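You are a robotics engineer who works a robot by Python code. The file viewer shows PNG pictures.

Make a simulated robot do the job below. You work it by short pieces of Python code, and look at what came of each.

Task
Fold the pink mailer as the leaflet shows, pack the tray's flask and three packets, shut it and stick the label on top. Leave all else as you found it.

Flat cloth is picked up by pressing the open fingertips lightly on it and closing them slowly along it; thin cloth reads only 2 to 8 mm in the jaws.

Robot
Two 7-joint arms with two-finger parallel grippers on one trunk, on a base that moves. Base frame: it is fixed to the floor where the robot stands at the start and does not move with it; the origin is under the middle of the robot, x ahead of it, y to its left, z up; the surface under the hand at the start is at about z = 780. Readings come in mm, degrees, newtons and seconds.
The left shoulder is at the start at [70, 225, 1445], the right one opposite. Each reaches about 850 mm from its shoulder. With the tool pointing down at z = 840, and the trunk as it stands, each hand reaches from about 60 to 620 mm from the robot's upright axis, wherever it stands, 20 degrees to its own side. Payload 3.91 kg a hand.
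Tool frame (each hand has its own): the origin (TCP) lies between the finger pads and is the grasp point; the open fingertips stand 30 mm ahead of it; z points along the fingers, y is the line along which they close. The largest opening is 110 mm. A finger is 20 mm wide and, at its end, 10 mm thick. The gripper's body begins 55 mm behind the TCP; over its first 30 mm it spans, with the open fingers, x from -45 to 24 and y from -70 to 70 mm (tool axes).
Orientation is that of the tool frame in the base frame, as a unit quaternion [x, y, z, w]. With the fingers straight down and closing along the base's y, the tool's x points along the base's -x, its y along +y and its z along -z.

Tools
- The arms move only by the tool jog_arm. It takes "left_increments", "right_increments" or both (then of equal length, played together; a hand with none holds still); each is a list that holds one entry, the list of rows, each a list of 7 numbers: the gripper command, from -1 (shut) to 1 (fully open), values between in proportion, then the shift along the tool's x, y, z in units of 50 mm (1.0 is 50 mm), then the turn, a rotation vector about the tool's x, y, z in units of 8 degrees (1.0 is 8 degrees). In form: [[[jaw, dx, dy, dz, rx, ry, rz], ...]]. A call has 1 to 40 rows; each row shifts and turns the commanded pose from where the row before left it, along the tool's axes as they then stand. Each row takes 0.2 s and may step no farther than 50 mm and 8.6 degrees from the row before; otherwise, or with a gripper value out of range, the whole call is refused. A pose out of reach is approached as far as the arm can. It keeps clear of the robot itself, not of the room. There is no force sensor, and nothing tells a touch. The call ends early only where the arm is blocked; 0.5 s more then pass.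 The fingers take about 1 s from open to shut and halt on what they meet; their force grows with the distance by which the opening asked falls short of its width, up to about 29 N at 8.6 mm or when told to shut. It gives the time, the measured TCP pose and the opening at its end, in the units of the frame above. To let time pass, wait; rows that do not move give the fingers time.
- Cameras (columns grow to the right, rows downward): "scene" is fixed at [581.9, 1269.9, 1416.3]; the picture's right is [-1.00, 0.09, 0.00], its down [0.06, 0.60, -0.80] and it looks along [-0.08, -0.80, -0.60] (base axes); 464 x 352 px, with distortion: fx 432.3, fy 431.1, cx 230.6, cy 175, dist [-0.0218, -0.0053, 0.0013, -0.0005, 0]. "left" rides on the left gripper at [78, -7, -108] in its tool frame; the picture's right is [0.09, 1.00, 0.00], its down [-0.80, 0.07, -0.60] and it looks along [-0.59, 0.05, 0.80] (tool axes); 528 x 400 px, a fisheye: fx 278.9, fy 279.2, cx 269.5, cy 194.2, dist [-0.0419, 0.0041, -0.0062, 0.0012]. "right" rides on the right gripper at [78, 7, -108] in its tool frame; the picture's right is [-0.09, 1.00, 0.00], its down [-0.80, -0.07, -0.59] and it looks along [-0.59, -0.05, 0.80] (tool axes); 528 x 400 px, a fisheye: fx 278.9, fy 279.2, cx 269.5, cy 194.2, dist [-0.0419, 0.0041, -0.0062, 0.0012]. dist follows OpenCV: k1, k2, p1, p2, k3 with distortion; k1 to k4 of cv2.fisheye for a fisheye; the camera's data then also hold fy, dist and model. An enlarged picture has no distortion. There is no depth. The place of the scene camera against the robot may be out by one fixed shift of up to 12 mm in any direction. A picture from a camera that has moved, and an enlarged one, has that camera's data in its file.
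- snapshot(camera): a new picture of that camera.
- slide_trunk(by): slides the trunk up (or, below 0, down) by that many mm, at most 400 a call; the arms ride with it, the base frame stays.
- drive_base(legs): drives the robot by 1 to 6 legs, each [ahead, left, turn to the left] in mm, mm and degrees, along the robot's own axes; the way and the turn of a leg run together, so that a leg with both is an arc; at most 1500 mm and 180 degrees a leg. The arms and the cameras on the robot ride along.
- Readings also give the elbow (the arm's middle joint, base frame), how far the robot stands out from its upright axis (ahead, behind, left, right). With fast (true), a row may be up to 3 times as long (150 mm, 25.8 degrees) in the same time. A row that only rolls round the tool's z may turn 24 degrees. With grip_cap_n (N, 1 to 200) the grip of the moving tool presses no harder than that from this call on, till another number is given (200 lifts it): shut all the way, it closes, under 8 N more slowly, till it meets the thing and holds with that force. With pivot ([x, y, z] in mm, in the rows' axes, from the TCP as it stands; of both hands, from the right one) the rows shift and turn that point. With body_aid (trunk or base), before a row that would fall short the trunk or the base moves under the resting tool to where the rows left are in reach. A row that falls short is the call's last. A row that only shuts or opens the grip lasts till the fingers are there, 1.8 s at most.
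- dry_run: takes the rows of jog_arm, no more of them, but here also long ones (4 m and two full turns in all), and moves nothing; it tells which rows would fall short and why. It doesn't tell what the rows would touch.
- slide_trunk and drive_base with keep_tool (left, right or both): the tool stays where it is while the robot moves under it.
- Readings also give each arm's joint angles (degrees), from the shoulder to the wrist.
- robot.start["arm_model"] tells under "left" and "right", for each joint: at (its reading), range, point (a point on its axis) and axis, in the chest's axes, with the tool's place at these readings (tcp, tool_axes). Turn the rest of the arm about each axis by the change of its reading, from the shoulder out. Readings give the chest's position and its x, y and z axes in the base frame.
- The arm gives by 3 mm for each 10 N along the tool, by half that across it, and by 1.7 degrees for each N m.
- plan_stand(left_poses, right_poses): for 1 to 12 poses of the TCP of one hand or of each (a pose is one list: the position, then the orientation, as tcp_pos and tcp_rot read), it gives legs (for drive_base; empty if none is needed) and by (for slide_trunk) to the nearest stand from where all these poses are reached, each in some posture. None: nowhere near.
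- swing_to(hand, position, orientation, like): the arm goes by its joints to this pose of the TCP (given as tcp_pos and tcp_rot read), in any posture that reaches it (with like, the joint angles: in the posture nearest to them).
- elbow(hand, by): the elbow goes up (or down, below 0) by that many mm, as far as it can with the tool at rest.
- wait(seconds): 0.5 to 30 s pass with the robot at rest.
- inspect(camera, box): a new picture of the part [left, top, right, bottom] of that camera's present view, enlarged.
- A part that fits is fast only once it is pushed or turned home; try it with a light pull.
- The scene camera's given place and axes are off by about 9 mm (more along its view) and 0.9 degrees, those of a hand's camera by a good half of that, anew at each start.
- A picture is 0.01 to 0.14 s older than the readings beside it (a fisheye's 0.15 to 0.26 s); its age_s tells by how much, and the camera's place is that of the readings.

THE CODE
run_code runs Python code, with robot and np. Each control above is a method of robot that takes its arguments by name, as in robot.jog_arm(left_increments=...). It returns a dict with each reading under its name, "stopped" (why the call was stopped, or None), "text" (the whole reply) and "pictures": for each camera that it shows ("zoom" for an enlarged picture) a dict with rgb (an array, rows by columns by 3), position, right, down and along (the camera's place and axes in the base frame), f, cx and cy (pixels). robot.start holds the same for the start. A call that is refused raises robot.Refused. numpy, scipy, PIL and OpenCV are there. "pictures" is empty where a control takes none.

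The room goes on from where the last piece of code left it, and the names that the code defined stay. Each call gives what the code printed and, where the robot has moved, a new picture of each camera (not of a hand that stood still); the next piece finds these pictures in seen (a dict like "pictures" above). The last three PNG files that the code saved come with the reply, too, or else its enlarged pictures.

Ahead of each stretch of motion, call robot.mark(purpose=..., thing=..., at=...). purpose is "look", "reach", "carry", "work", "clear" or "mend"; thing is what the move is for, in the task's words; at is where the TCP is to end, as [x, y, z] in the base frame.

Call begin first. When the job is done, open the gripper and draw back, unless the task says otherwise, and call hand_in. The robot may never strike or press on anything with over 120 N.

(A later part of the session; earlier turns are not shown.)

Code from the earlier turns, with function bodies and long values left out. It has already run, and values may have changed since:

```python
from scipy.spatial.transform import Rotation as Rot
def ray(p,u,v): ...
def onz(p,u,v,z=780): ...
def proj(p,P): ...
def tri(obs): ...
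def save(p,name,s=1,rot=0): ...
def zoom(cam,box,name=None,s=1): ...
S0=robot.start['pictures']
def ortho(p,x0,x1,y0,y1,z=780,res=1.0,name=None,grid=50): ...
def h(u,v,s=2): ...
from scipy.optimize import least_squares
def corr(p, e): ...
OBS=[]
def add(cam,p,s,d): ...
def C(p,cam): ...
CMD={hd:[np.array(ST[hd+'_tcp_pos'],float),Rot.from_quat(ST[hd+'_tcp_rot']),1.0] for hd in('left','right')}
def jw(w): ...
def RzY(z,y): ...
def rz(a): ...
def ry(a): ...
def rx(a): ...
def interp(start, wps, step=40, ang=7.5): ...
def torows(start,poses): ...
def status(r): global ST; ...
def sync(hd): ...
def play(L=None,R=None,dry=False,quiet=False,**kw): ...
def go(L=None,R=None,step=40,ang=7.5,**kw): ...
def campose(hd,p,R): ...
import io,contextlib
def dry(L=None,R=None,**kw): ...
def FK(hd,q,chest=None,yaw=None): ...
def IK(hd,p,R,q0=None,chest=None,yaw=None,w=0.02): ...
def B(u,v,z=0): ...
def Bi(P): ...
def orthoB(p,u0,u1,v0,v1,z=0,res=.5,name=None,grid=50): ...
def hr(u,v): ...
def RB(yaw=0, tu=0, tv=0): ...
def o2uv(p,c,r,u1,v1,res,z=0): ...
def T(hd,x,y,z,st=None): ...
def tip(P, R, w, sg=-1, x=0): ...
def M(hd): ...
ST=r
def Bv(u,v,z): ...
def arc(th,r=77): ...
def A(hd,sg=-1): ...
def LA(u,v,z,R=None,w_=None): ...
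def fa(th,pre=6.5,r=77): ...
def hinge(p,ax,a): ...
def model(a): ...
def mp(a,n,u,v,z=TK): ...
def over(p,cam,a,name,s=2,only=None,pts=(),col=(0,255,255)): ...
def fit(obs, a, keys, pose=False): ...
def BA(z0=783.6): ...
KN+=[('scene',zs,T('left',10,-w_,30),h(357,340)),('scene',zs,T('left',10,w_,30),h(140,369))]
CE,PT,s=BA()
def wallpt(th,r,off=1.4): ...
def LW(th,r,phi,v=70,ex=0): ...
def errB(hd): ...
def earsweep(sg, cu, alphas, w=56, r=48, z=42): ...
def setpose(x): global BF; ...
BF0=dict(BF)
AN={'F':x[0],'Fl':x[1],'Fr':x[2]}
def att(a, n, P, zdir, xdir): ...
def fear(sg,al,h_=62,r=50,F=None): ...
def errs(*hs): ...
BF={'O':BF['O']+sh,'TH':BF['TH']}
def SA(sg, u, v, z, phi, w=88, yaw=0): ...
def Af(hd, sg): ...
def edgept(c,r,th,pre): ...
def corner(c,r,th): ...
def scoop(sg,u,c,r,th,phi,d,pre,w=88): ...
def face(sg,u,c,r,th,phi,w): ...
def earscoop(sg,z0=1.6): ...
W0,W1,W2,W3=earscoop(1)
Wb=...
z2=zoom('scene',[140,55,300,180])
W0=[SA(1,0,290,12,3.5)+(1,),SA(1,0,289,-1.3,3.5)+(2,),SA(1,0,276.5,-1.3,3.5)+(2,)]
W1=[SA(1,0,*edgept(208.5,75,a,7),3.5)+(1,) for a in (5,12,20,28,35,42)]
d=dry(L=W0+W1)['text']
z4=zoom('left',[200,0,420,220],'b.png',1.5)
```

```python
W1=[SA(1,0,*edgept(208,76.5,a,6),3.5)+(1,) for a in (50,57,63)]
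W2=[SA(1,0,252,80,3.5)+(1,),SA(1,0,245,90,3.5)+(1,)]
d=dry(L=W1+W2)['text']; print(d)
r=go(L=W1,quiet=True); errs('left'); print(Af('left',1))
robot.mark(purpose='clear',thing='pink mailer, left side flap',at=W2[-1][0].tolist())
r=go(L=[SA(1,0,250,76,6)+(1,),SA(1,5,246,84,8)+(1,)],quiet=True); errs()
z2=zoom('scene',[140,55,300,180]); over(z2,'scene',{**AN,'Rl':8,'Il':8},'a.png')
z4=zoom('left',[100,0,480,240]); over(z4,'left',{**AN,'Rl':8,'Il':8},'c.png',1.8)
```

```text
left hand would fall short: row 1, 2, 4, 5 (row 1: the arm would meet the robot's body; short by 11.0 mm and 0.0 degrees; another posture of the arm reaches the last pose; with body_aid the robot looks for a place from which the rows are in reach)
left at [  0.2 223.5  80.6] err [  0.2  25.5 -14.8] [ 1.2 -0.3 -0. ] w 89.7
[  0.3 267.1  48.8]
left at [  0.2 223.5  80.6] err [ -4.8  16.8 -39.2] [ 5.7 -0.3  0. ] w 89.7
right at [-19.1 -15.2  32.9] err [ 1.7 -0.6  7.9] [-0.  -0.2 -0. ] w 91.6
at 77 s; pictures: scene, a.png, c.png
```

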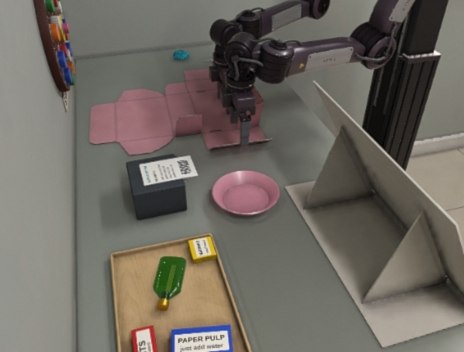

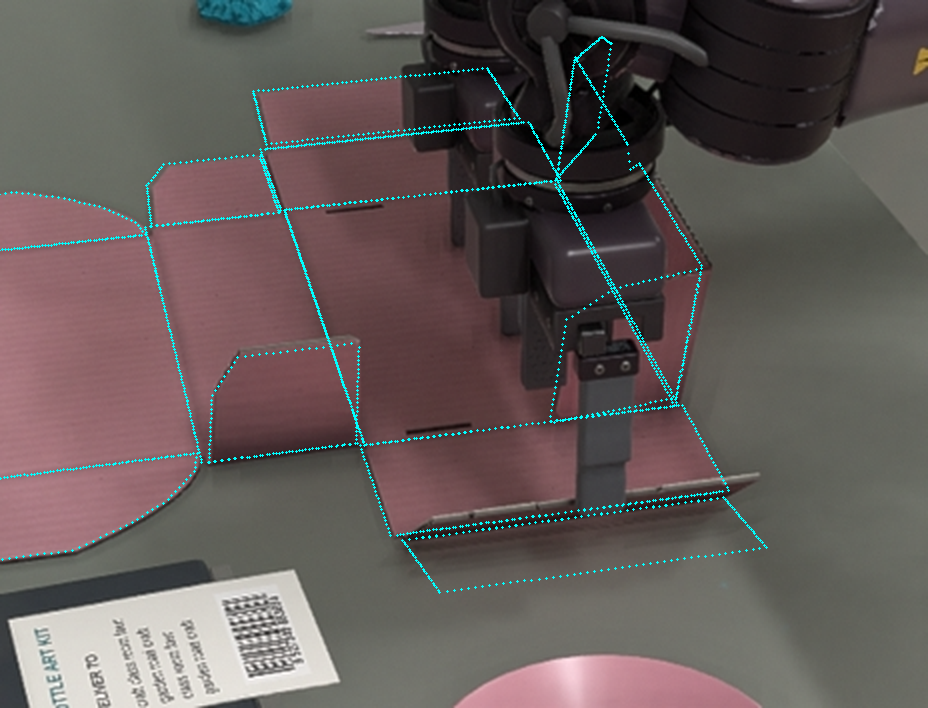

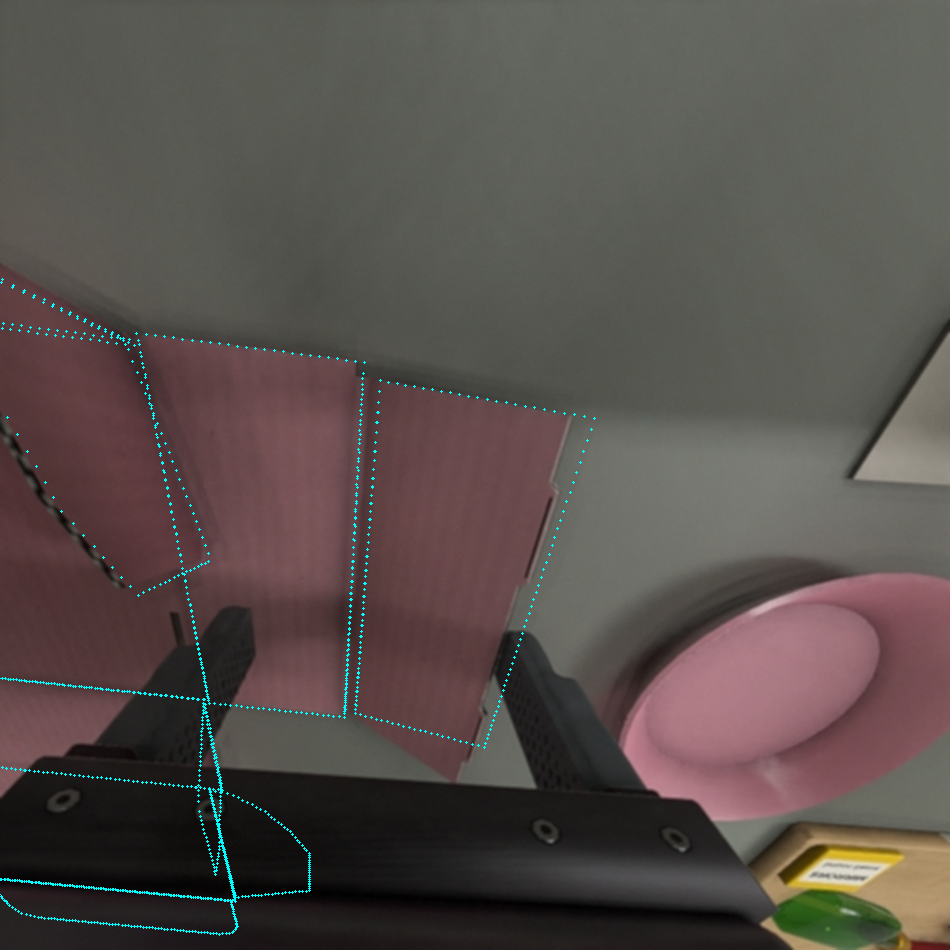

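```python
print([l for l in r['text'].split('\n') if 'hand' in l or 'short' in l])
def note(r): return [l for l in r['text'].split('\n') if ('hand ' in l or 'short' in l or 'blocked' in l or 'reach' in l)]
_play=play
def play(L=None,R=None,dry=False,quiet=False,check=True,**kw):
    if dry: return _play(L,R,dry=True)
    if check:
        f=io.StringIO()
        with contextlib.redirect_stdout(f): d=_play(L,R,dry=True)
        if 'every row' not in d['text']: raise RuntimeError('NOT MOVED: '+d['text'])
    r=_play(L,R,quiet=quiet,**kw)
    if note(r) or r['stopped']: raise RuntimeError('FELL SHORT: '+str(note(r))+str(r['stopped']))
    return r
robot.mark(purpose='clear',thing='pink mailer, left side flap',at=(np.array(ST['left_tcp_pos'])+[0,0,60]).tolist())
r=robot.slide_trunk(by=60,keep_tool='right'); ST=r; print(note(r),r['stopped'],r['chest position'])
CMD['left']=list(SA(1,0,*edgept(208.5,75,42,7),3.5)); CMD['left'][0]=CMD['left'][0]+[0,0,60]
errs()
z2=zoom('scene',[140,55,300,180]); over(z2,'scene',{**AN,'Rl':4,'Il':4},'a.png')
```

```text
["left hand out of reach, approached as far as the arm can: row 1 (row 1: the arm would meet the robot's body; short by 20.0 mm and 2.0 degrees)"]
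[] None [30.2, 72.8, 1368.0]
left at [ -1.  217.4 138. ] err [-1.   0.4 -0.1] [-0.1  0.   0.2] w 88.2
right at [-19.  -15.2  32.8] err [ 1.8 -0.7  7.8] [-0.  -0.3 -0. ] w 91.6
at 78 s; pictures: scene, left, a.png
```

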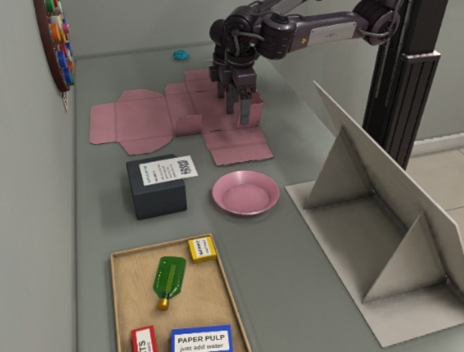

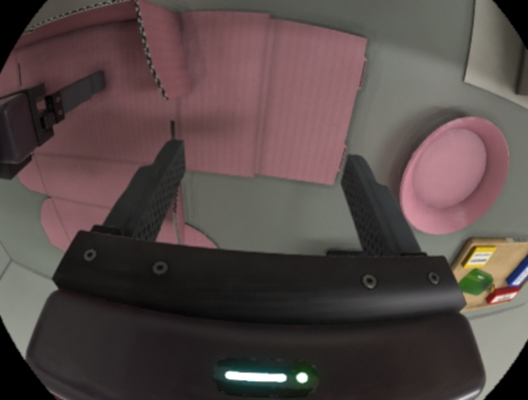

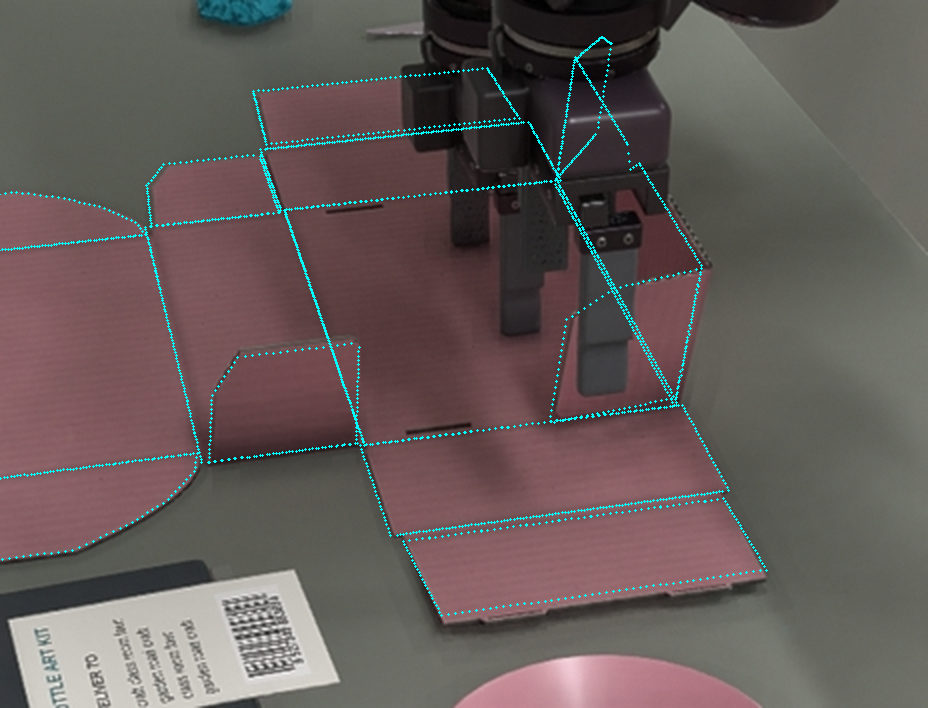

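```python
AN['Rl']=2.7;AN['Il']=2.7
zr=zoom('right',[0,20,200,220]); over(zr,'right',AN,'b.png',1.6)
pa,Ra=fear(-1,AN['Fr'],h_=116,r=53,F=81); pg,Rg=fear(-1,AN['Fr'],r=53,F=81)
p0=Bi(CMD['right'][0])
Wr=[(B(p0[0],p0[1]-6,62),RB(0,3),jw(80),1),(B(-25,-60,112),RB(-22,8),jw(60),3),(B(-70,-130,122),RB(-70,12),jw(44)),(pa,Ra,jw(36))]
Wl=[(B(10,200,132),RB(0,2),jw(92),3),(B(25,110,112),RB(),jw(92),4),(B(25,36,75),RB(),jw(92),4),(B(25,35,38),RB(),jw(92),3),(B(25,35,27),RB(),jw(92),2)]
robot.mark(purpose='reach',thing='pink mailer, right front ear',at=pg.tolist())
r=go(L=Wl,R=Wr,ang=8.4,quiet=True); errs()
z2=zoom('scene',[140,45,300,170]); over(z2,'scene',AN,'a.png')
z4=zoom('right',[100,0,420,240]); over(z4,'right',AN,'c.png',1.8)
```

```text
left at [26.7 35.4 32.8] err [1.7 0.4 5.8] [-0.  -0.1  0.2] w 91.9
right at [-125.6 -166.5  110.9] err [-0.1  0.5 -0.6] [-0.4 -0.1 -0.2] w 35.7
at 82 s; pictures: scene, right, left, b.png, a.png, c.png
```

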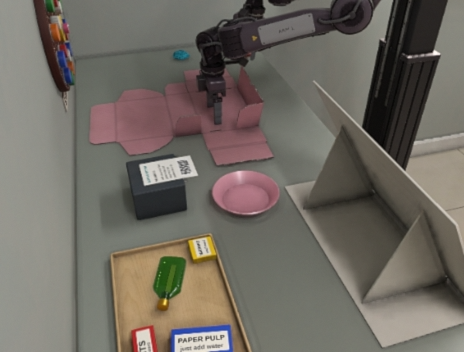

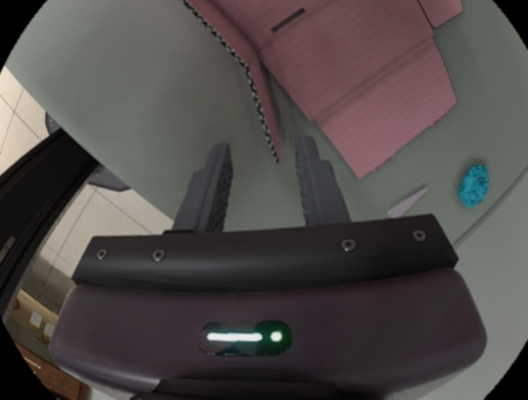

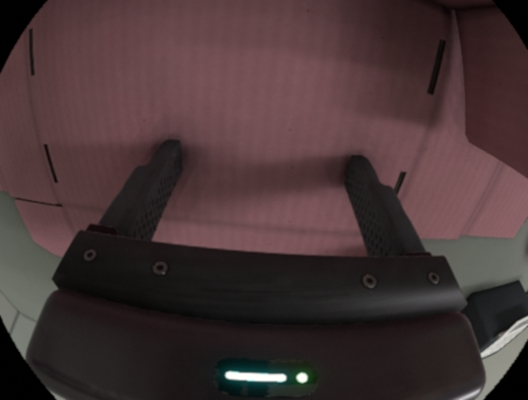

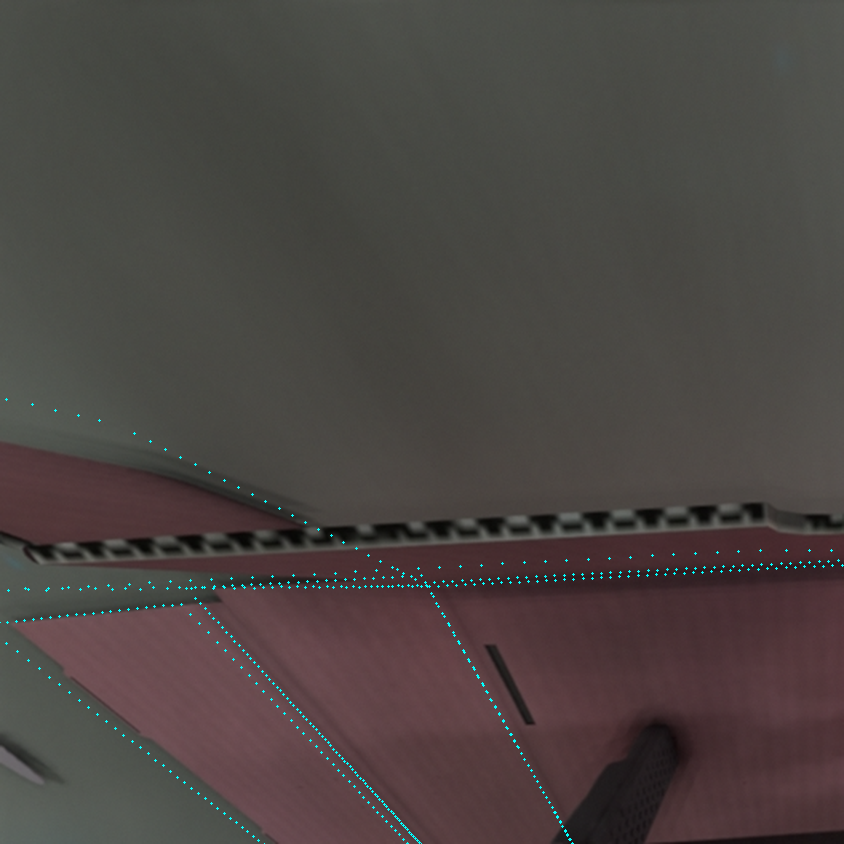

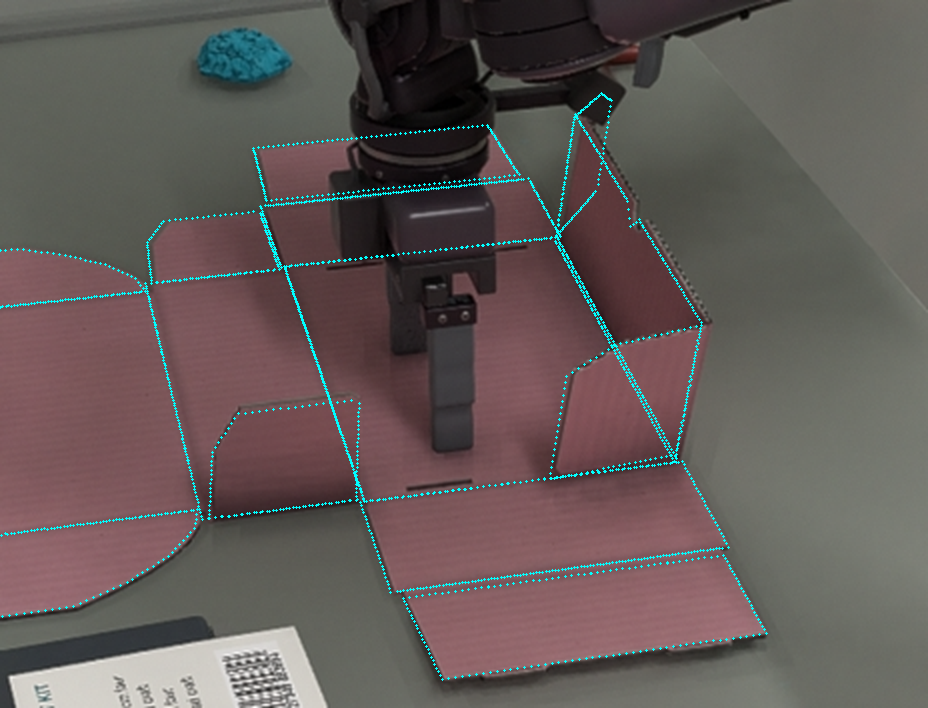

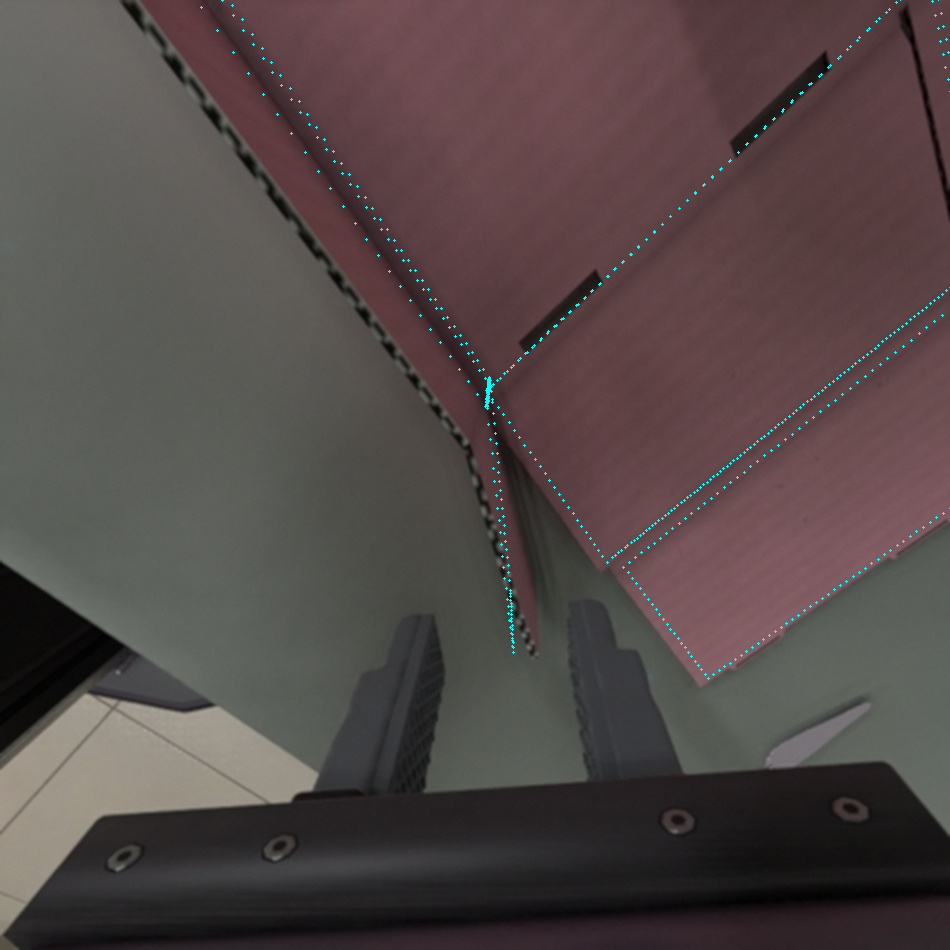

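```python
ob=[(z4,'right',1.8,uv,n,u,v) for uv,n,u,v in [((521,349),'base',-57.7,-118.4),((598,275),'base',-25.6,-118.4),((733,150),'base',25.6,-118.4),((827,59),'base',57.7,-118.4),((703,686),'Ir',-73,-283),((603,573),'Sr',-80.5,-203),((473,447),'F',-155,-122),((539,655),'Fr',-138,-196.5)]]
x=fit(ob,AN,['F','Fr'],True)
BFL=dict(BF); setpose(x); BFR=dict(BF); AN['F']=x[0]; AN['Fr']=x[1]
pg,Rg=fear(-1,AN['Fr'],r=53); pa,Ra=fear(-1,AN['Fr'],h_=98,r=53)
als=np.linspace(AN['Fr'],160,23)[1:]
Wtw=[fear(-1,a,r=53,F=min(82,AN['F']+.5*i))+(-1,1) for i,a in enumerate(als)]
print(dry(R=[(pa,Ra,jw(30),1),(pg,Rg,jw(24),2)]+Wtw,ang=8.4)['text'])
```

```text
{'F': 80.8, 'Fr': -23.1, 'du': -6.1, 'dv': -5.3, 'dth': 0.0} res [ 0. -0. -0.  1.  1. -3.  3. -3. -2.  4. -2.  5. -2. -2.  2.  8.]
{'O': array([501.8, 132.1, 780.8]), 'TH': np.float64(8.284890089713189)}
every row is in reach
at 82 s; pictures: scene
```

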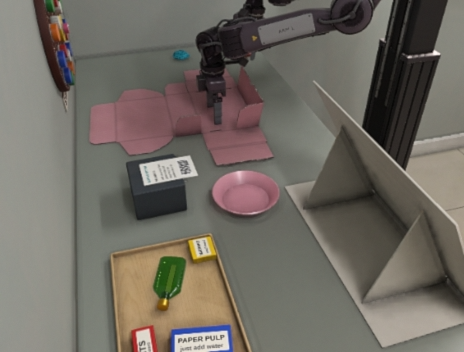

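```python
ZA=zoom('left',[0,0,528,240],'a.png',2)
ZB=zoom('right',[200,0,470,235],'b.png',2)
ZC=zoom('scene',[170,68,280,172],'c.png',2.3)
w_=ST['right_grip_width']/2
print(proj(C(ZB,'right'),[T('right',x,y,30) for y in(-w_,w_) for x in(10,-10)])*2)
w_=ST['left_grip_width']/2
print(proj(C(ZA,'left'),[T('left',x,y,30) for y in(-w_,w_) for x in(10,-10)])*2)
```

```text
[[105.3 730.7]
 [120.3 807.9]
 [266.4 717.6]
 [269.4 796.6]]
[[447.3 474.1]
 [450.2 504.1]
 [603.5 488.5]
 [594.8 516.4]]
at 82 s; pictures: a.png, b.png, c.png
```

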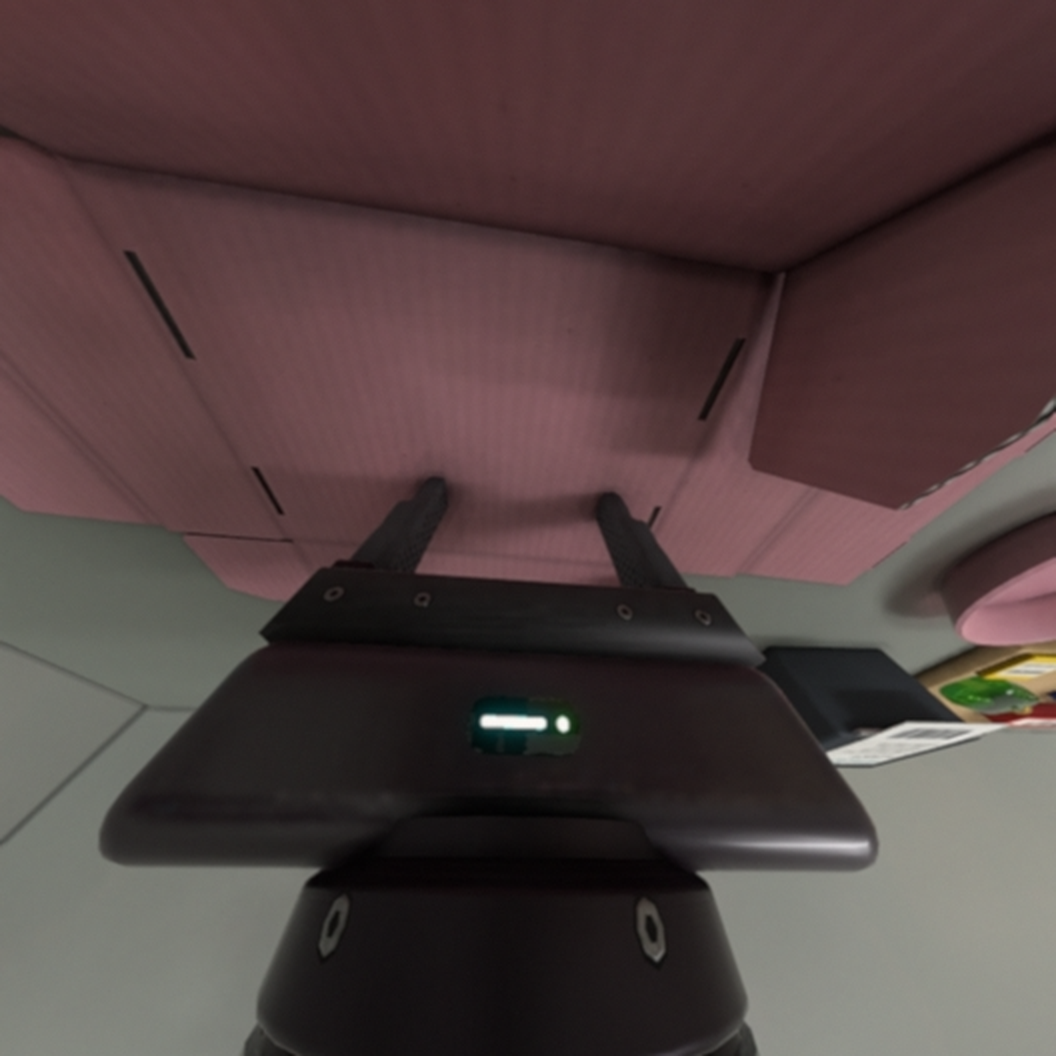

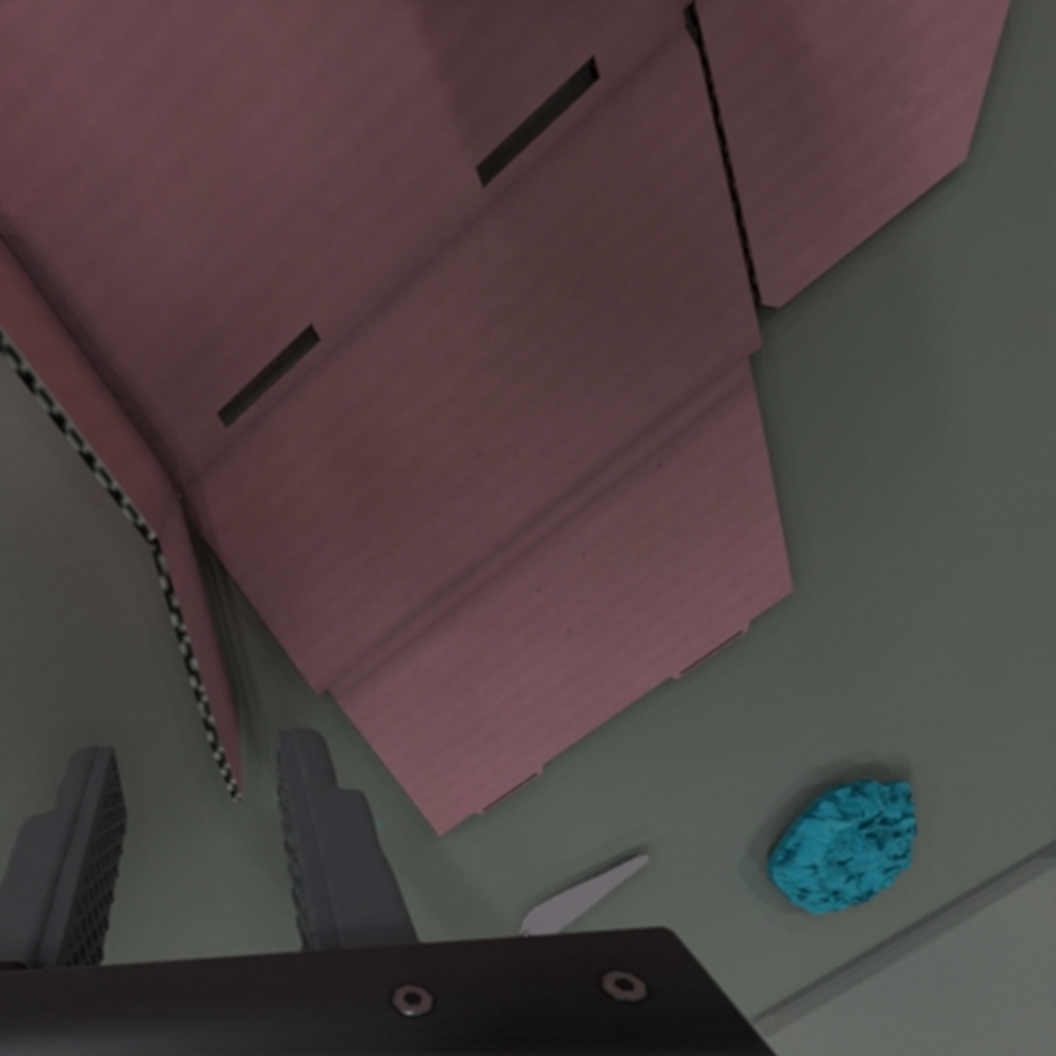

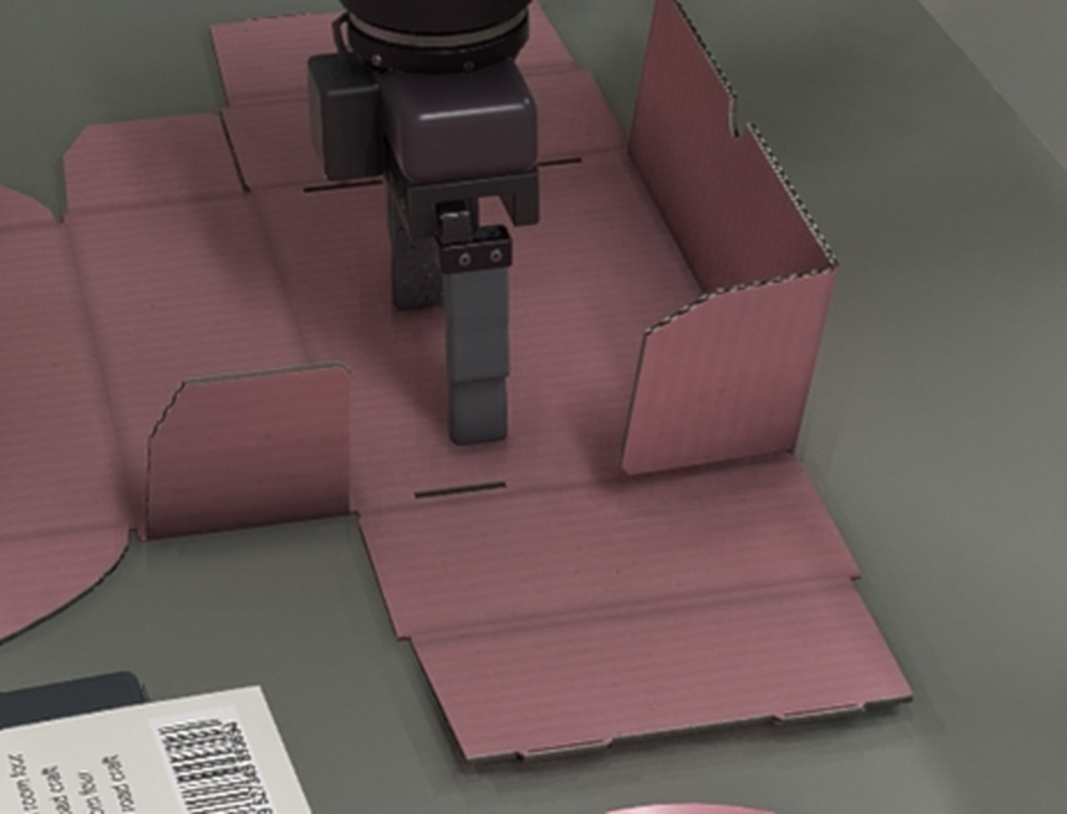

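```python
def rel(p,hd,st):
    R=Rot.from_quat(st[hd+'_tcp_rot']); Rc=np.stack([p['right'],p['down'],p['along']],1)
    return R.inv().apply(p['position']-np.array(st[hd+'_tcp_pos'])), np.degrees((R.inv()*Rot.from_matrix(Rc)).as_rotvec())
np.set_printoptions(precision=2,suppress=True)
for hd,p in(('left',ZA),('right',ZB)):
    print(hd,rel(S0[hd],hd,robot.start),rel(p,hd,ST))
print(ST['right_tcp_pos'],ST['right_tcp_rot'],ZB['position'],seen.get('right',{}).get('position'))
np.set_printoptions(precision=1,suppress=True)
```

```text
left (array([  77.5 ,   -7.75, -110.05]), array([-29.59, -26.89,  81.68])) (array([  76.26,   -6.39, -107.85]), array([-29.47, -26.91,  81.89]))
right (array([  77.61,    7.07, -110.69]), array([-27.46, -30.16,  91.43])) (array([  76.86,    7.47, -108.75]), array([-27.49, -30.11,  91.5 ]))
[406.8, -44.7, 891.7] [0.84, 0.536, 0.071, 0.036] [ 428.2   20.1 1006.3] [ 428.2   20.1 1006.3]
at 82 s; pictures: none, as the robot has not moved
```

```python
OB2=[(c,p,n,uv,0) for c,p,n,uv in OBS]
def add2(cam,p,s,d,ep):
    for k,(u,v) in d.items(): OB2.append((cam,p,k,h(u,v,s),ep))
add2('left',ZA,2,{'s-f0':(128,251),'s-f1':(190,358),'s-b0':(254,467),'s-b1':(282,515),'s+f0':(741,339),'s+f1':(702,419),'s+b0':(657,507)},1)
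add2('right',ZB,2,{'s-f0':(222,419),'s-f1':(316,331),'s-b0':(479,177),'s-b1':(597,66),'iw-f':(440,835),'iw-b':(793,589)},1)
add2('right',zr,1.6,{'s-f0':(490,645),'s-f1':(531,724)},1)
add2('scene',ZC,2.3,{'s+b1':(415,495),'s+b0':(505,484),'s-b1':(304,190),'s-f0':(581,160),'iw-b':(210,26)},1)
# fingertip corners: (cam,pic,x sign,y,uv)
FT=[(c,p,sx,y,uv) for (c,p,X,uv),(sx,y) in zip(KN[1:7],[(1,46),(-1,46),(1,55.1),(-1,55.1),(1,-55.1),(-1,-55.1)])]
FT+=[('right',ZB,1,-17.9,h(113,747)),('right',ZB,-1,-17.9,h(126,815)),('right',ZB,1,17.9,h(279,731)),('left',ZA,1,-46,h(443,479)),('left',ZA,1,46,h(601,493))]
MOUNT={}
for hd in('left','right'):
    R=Rot.from_quat(robot.start[hd+'_tcp_rot']); Rc=lambda p:Rot.from_matrix(np.stack([p['right'],p['down'],p['along']],1))
    rv=(np.radians(rel(S0[hd],hd,robot.start)[1])+np.radians(rel(ZA if hd=='left' else ZB,hd,ST)[1]))/2
    MOUNT[hd]=(np.array([77.6,-7 if hd=='left' else 7,-108.4]),Rot.from_rotvec(rv))
def tcp_of(p,hd):
    R=Rc(p)*MOUNT[hd][1].inv(); return np.array(p['position'])-R.apply(MOUNT[hd][0]),R
def BA2():
    names=sorted(set(o[2] for o in OB2)); cams=['scene','left','right']; N=len(names)
    pics=[]
    for o in OB2:
        if o[0]!='scene':
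            key=tuple(np.round(o[1]['position'],1))
            if key not in pics: pics.append(key)
    x0=np.zeros(24+2*N+6*len(pics)); x0[18:21]=[*BFL['O'][:2],BFL['TH']]; x0[21:24]=[9,29.5,783.5]
    for i,n in enumerate(names): x0[24+2*i:26+2*i]=rz(-BF0['TH']).apply(PT[n]-BF0['O'])[:2]
    def res(x):
        r=[]; E={c:x[6*i:6*i+6] for i,c in enumerate(cams)}; cache={}
        EP=[(BF0['O'][:2],rz(BF0['TH']).as_matrix()[:2,:2]),(x[18:20],rz(x[20]).as_matrix()[:2,:2])]
        for c,p,n,uv,ep in OB2:
            if id(p) not in cache:
                e=E[c].copy()
                if c!='scene': k=pics.index(tuple(np.round(p['position'],1))); e=e+x[24+2*N+6*k:30+2*N+6*k]
                cache[id(p)]=corr(p,e)
            i=names.index(n); r+=list((proj(cache[id(p)],[*(EP[ep][0]+EP[ep][1]@x[24+2*i:26+2*i]),x[23]])[0]-uv)/.8)
        for c,p,sx,y,uv in FT:
            P_,R=tcp_of(p,c); r+=list((proj(corr(p,E[c]),P_+R.apply([sx*x[21],y,x[22]]))[0]-uv)/1.)
        for c,p,X,uv in KN:
            if c=='scene': r+=list((proj(corr(p,E[c]),X)[0]-uv)/3.)
        r+=list(E['scene']/np.array([9,9,12,.7,.7,.7]))
        for c in cams[1:]: r+=list(E[c]/np.array([3,3,5,.4,.4,.4]))
        r+=[(x[21]-9.5)/1,(x[22]-30)/.7,(x[23]-783.4)/.6]
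        r+=list((x[24+2*N:].reshape(-1,6)/np.array([.7,.7,.7,.1,.1,.1])).ravel())
        return np.array(r)
    s=least_squares(res,x0,loss='soft_l1'); x=s.x
    return {c:x[6*i:6*i+6] for i,c in enumerate(cams)},{n:x[24+2*i:26+2*i] for i,n in enumerate(names)},x[18:24],x[24+2*N:].reshape(-1,6),s
CE2,LP,ep,pe,s=BA2()
print({k:np.round(v,2).tolist() for k,v in CE2.items()},ep,np.sqrt(np.mean(s.fun**2))); print(pe); print(LP)
n0=2*len(OB2); print(s.fun[n0:n0+2*len(FT)+6])
```

```text
{'scene': [0.31, -1.82, -8.31, -1.22, -0.12, 0.05], 'left': [1.78, -1.26, 6.81, 0.23, -0.06, -0.42], 'right': [3.39, 3.72, 0.82, 0.03, 0.1, 0.24]} [505.4 138.8   8.1   9.5  29.2 782.8] 0.528887187317648
[[ 0.1  0.   0.2  0.  -0.  -0. ]
 [-0.3 -0.1 -0.2  0.  -0.   0. ]
 [ 0.2  0.1 -0.   0.   0.   0. ]
 [ 0.4  0.7  0.9 -0.1  0.   0. ]
 [-1.3  0.1 -0.   0.  -0.  -0. ]
 [ 0.1  0.7 -0.1 -0.   0.  -0. ]
 [-0.5 -0.6 -0.1  0.  -0.  -0. ]
 [-0.5 -1.1 -1.   0.1 -0.  -0. ]
 [-0.6  0.  -0.4  0.  -0.  -0. ]]
{'e+1': array([-150.1,  171.1]), 'e+2': array([-137.8,  196. ]), 'e-1': array([-152.2, -174.1]), 'e-2': array([-139.9, -197.6]), 'fw+': array([-155.5,  121.8]), 'fw-': array([-157. , -123.1]), 'iw+b': array([ 74. , 282.3]), 'iw+f': array([-72.2, 283.2]), 'iw-b': array([  70.2, -284.7]), 'iw-f': array([ -75.7, -283.7]), 'notch+': array([-156.6,   10. ]), 'notch-': array([-156.6,  -11.6]), 's+b0': array([ 25.7, 117.2]), 's+b1': array([ 57.7, 117. ]), 's+f0': array([-57.9, 117.8]), 's+f1': array([-25.7, 117.4]), 's-b0': array([  23.9, -120.7]), 's-b1': array([  56.5, -121. ]), 's-f0': array([ -59.3, -120.1]), 's-f1': array([ -27. , -120.3])}
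[-0.   0.7  0.2 -0.2 -0.2  0.  -0.3 -0.1  0.7 -0.   0.4 -0.6  0.9 -0.9
  1.3  0.9 -2.8  0.4  2.3 -0.2  1.3 -0.3  0.3  0.7 -0.2  0.7 -0.9 -1. ]
at 82 s; pictures: none, as the robot has not moved
```

```python
CE=CE2
cm=np.mean([LP[k] for k in LP if k[0]=='s'],0); d=LP['iw+f']+LP['iw+b']-LP['iw-f']-LP['iw-b']
BF={'O':np.r_[ep[:2]+rz(ep[2]).as_matrix()[:2,:2]@cm,780.5],'TH':ep[2]+np.degrees(np.arctan2(d[1],d[0]))-90}; print(BF)
def true(hd):
    p=robot.snapshot(camera=hd)['pictures'][hd]; return tcp_of(p,hd)
def errs(*hs):
    for hd in hs or ('left','right'):
        P_,R_=true(hd)
        print(hd,'at',Bi(P_),'err',rz(-BF['TH']).apply(P_-CMD[hd][0]),rz(-BF['TH']).apply(np.degrees((R_*CMD[hd][1].inv()).as_rotvec())),'read err',errB(hd),'w',ST[hd+'_grip_width'])
errs()
x=fit([(z4,'right',1.8,(473,447),'F',-156,-122.5),(z4,'right',1.8,(539,655),'Fr',-138.5,-197),(ZC,'scene',2.3,(833,264),'F',-156,122.5)],AN,['F','Fr']); AN['F'],AN['Fr']=x
pg,Rg=fear(-1,AN['Fr'],r=53); pa,Ra=fear(-1,AN['Fr'],h_=98,r=53)
als=np.linspace(AN['Fr'],160,23)[1:]
Wtw=[fear(-1,a,r=53,F=min(82,AN['F']+.5*i))+(-1,1) for i,a in enumerate(als)]
r=go(R=[(pa,Ra,jw(30),1),(pg,Rg,jw(22),2),(pg,Rg,-1,1)],ang=8.4,quiet=True); errs('right')
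robot.mark(purpose='work',thing='pink mailer, right front ear',at=Wtw[-1][0].tolist())
if ST['right_grip_width']<6:
    r=go(R=Wtw[:14],ang=8.4,quiet=True); errs()
z4=zoom('right',[100,0,420,240],'b.png',1.5)
```

```text
{'O': array([504.9, 137.1, 780.5]), 'TH': np.float64(7.711396418655312)}
left at [29.9 36.8 32.5] err [2.9 0.8 5.2] [-0.  -0.1  0.1] read err [1.7 0.4 5.8] w 91.9
right at [-121.6 -167.9  111.5] err [-0.2 -0.4 -0.2] [-0.4 -0.2 -0.2] read err [-0.1  0.5 -0.6] w 35.7
{'F': 79.3, 'Fr': -22.3} res [ -9. -11.  -0.  -0.   1.  -0.]
right at [-108.8 -173.1   59.1] err [ 1.3 -1.5  0.5] [-0.5  0.3 -0. ] read err [ 1.  -2.7 -0.9] w 2.1
left at [30.1 35.1 33.4] err [ 3.1 -0.9  6.1] [-0.1  0.  -0.1] read err [1.6 0.1 5.8] w 91.9
right at [ -34.9 -116.9   70.8] err [0.9 2.7 0.7] [-0.  -0.6 -0.3] read err [ 0.4  1.2 -1. ] w 2.1
at 88 s; pictures: scene, right, b.png
```

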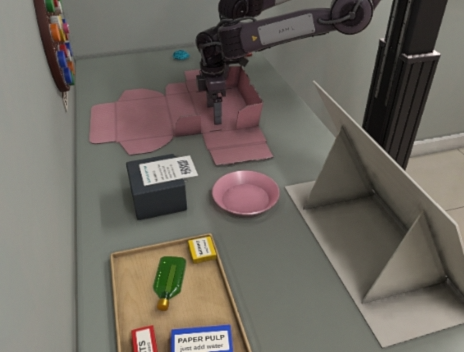

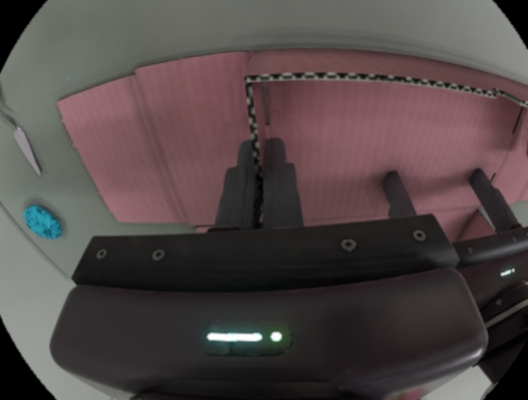

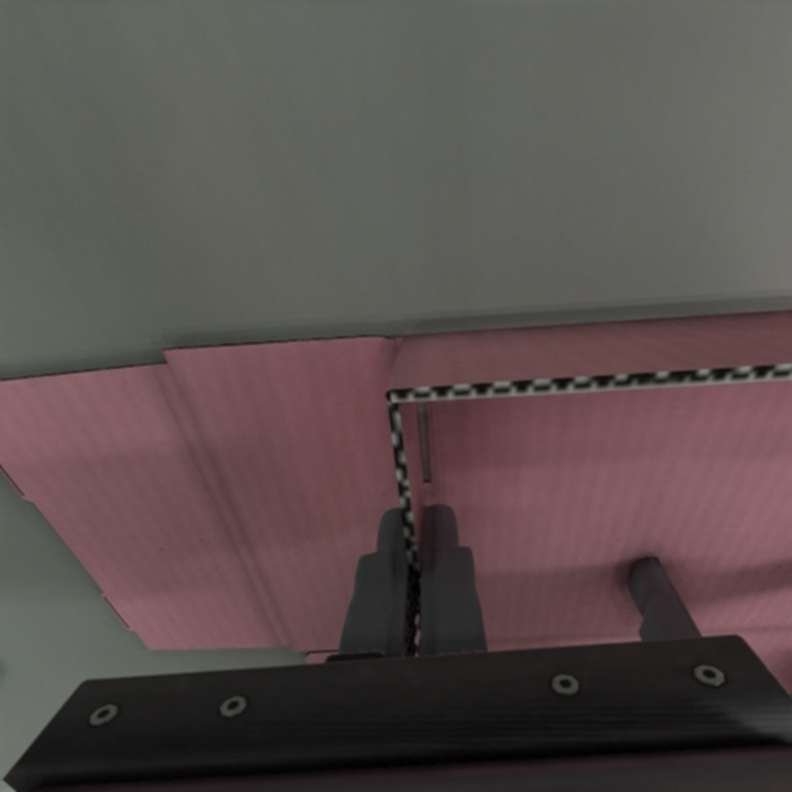

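```python
r=go(R=Wtw[14:20],ang=8.4,quiet=True); errs('right')
if np.linalg.norm(errB('right'))<4.5:
    r=go(R=Wtw[20:],ang=8.4,quiet=True); errs('right')
z=zoom('right',[100,0,420,240],'b.png',1.5)
f_=lambda a,h_=62,F=82: fear(-1,a,h_=h_,r=53,F=F)
robot.mark(purpose='clear',thing='pink mailer, right front ear',at=f_(88,118)[0].tolist())
r=go(R=[f_(a)+(-1,1) for a in (152,144,136,128,120,112)]+[f_(104)+(jw(20),1),f_(96)+(jw(40),1),f_(89,75)+(jw(50),1),f_(88,100)+(jw(50),1),f_(88,117,81)+(jw(50),1)],ang=8.4,quiet=True)
robot.mark(purpose='reach',thing='pink mailer, right back ear',at=SA(-1,110,204,25,3.5)[0].tolist())
r=go(R=[(B(20,-150,112),RB(0,5),jw(80),2),SA(-1,105,205,40,3.5)+(3,),SA(-1,110,204,20,3.5)+(1,)],quiet=True); errs()
z2=zoom('scene',[140,45,300,170]); over(z2,'scene',{**AN,'Fr':80},'a.png')
z4=zoom('right',[60,0,420,240]); over(z4,'right',{**AN,'Fr':80},'c.png',1.8)
```

```text
right at [-54.9 -80.   67.4] err [1.8 0.8 0.2] [ 0.1 -0.3  0. ] read err [ 1.5  2.4 -0.9] w 2.1
right at [-67.3 -71.9  65.2] err [ 2.5  1.7 -0.1] [ 0.5 -0.5 -0.5] read err [ 1.5  1.1 -0.5] w 2.1
left at [30.6 34.3 32.3] err [ 3.7 -1.7  5. ] [ 0.  -0.1  0.2] read err [ 2.1 -1.6  7.1] w 91.7
right at [ 110.7 -161.7   51.8] err [ 0.7  0.2 -0.8] [ 0.1 -0.3 -0.1] read err [ 1.5  0.1 -1.9] w 88.2
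at 95 s; pictures: scene, right, b.png, a.png, c.png
```

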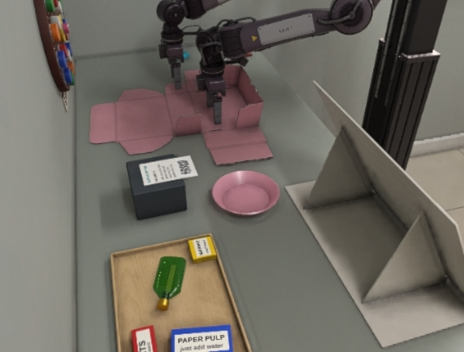

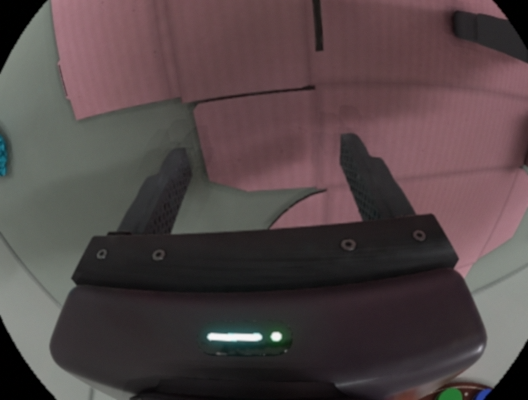

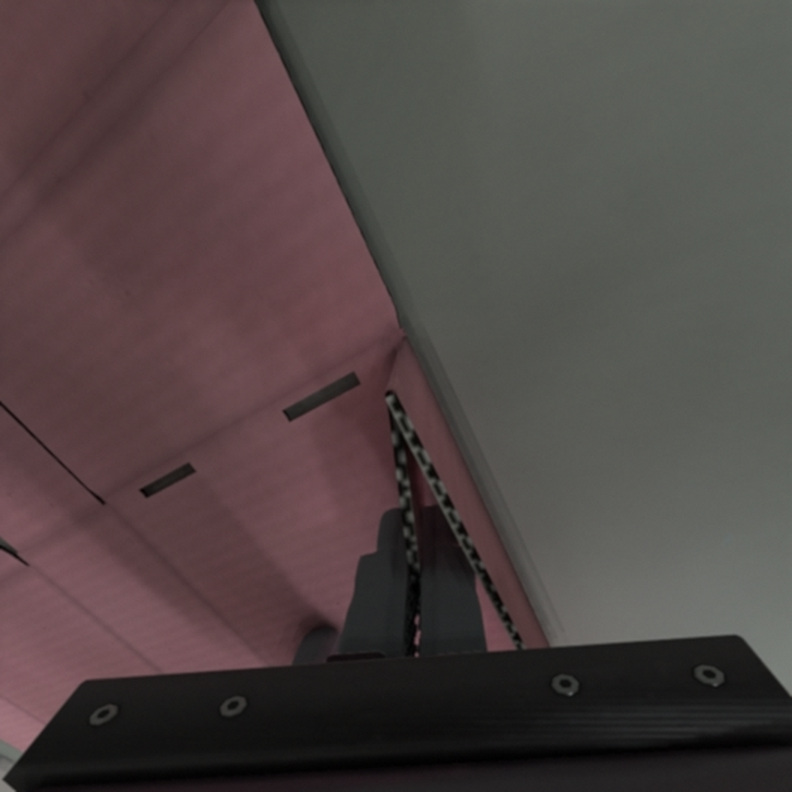

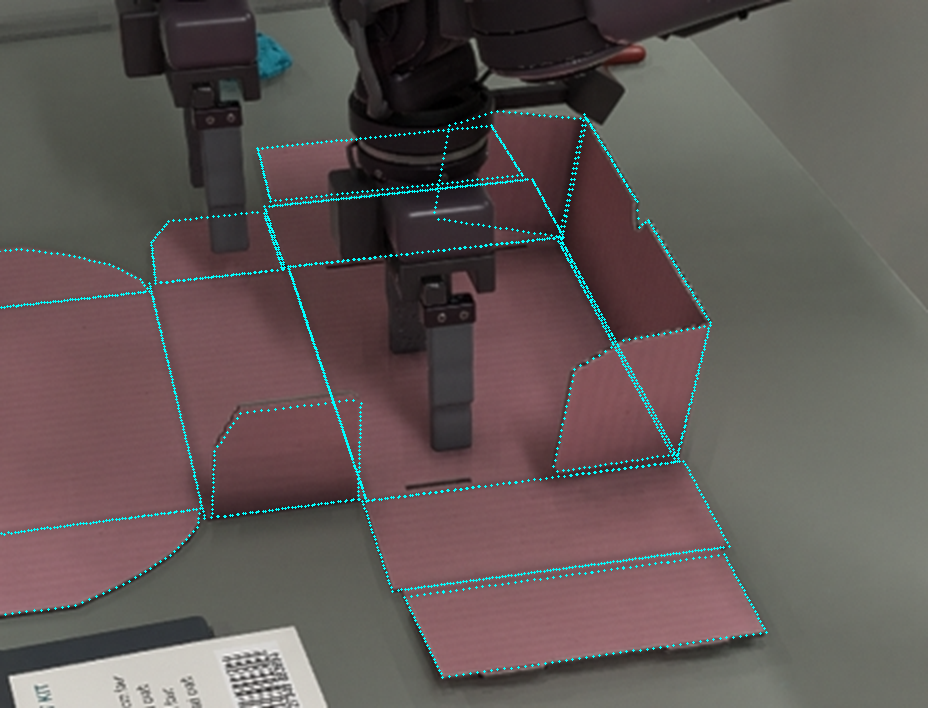

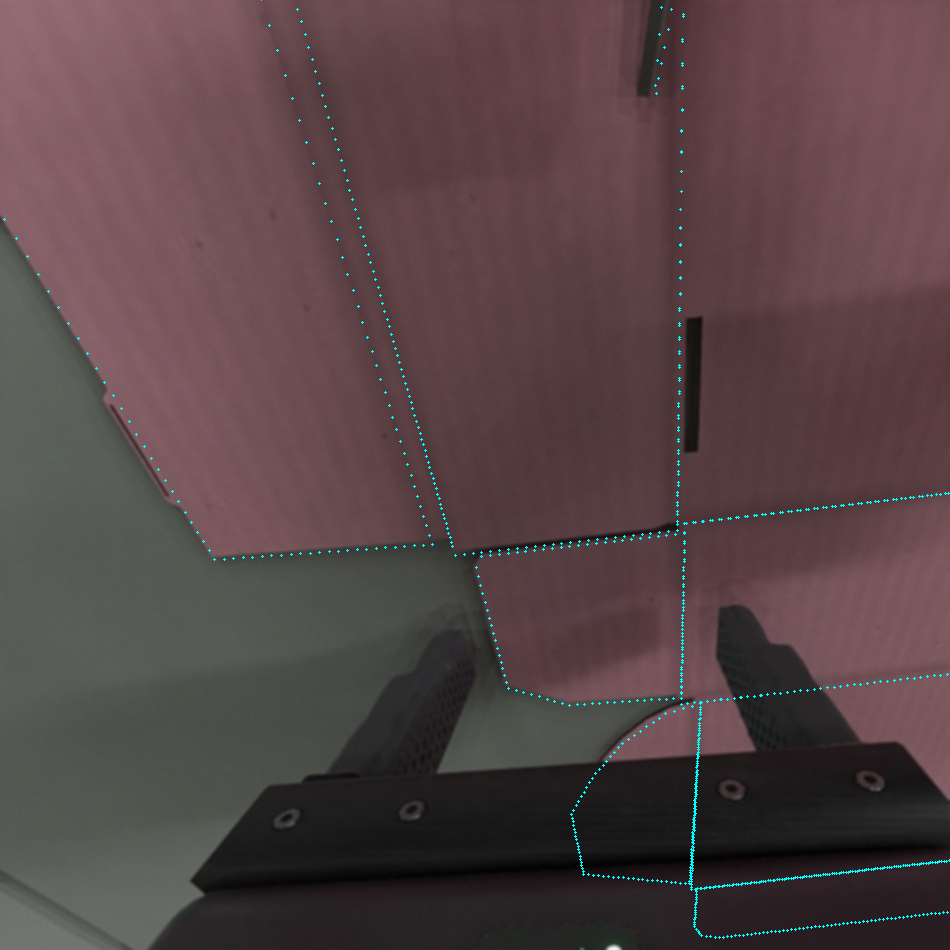

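```python
AN['Fr']=78
pl=CMD['left'][0]+Bv(1.5,0,-2)
robot.mark(purpose='work',thing='pink mailer, right back ear',at=SA(-1,110,*edgept(123,75,36,7),3.5)[0].tolist())
r=go(R=[SA(-1,110,203,-1.2,3.5)+(2,),SA(-1,110,191,-1.2,3.5)+(2,)],L=[(pl,None,None,2)],quiet=True); errs('right'); print(Af('right',-1))
r=go(R=[SA(-1,110,*edgept(123,75,a,7),3.5)+(1,) for a in (5,12,20,28,36)],quiet=True); errs('right'); print(Af('right',-1))
r=go(R=[SA(-1,110,193,46,7)+(1,),SA(-1,110,205,32,12)+(1,)],quiet=True)
z4=zoom('right',[100,20,380,240]); over(z4,'right',{**AN,'Br':8},'c.png',1.8)
z2=zoom('scene',[150,50,230,110]); over(z2,'scene',{**AN,'Br':8},'a.png')
```

```text
right at [ 110.3 -152.1   32.8] err [ 0.3 -3.2  1.3] [-0.8 -0.4 -0.3] read err [ 0.7 -4.4  0.7] w 89.0
[ 110.7 -196.4    0. ]
right at [ 110.1 -140.    75.2] err [ 0.1 -4.1  2.6] [-0.7 -0.7 -0.2] read err [ 0.6 -3.4  2.8] w 88.8
[ 110.8 -182.2   43.3]
at 99 s; pictures: scene, right, c.png, a.png
```

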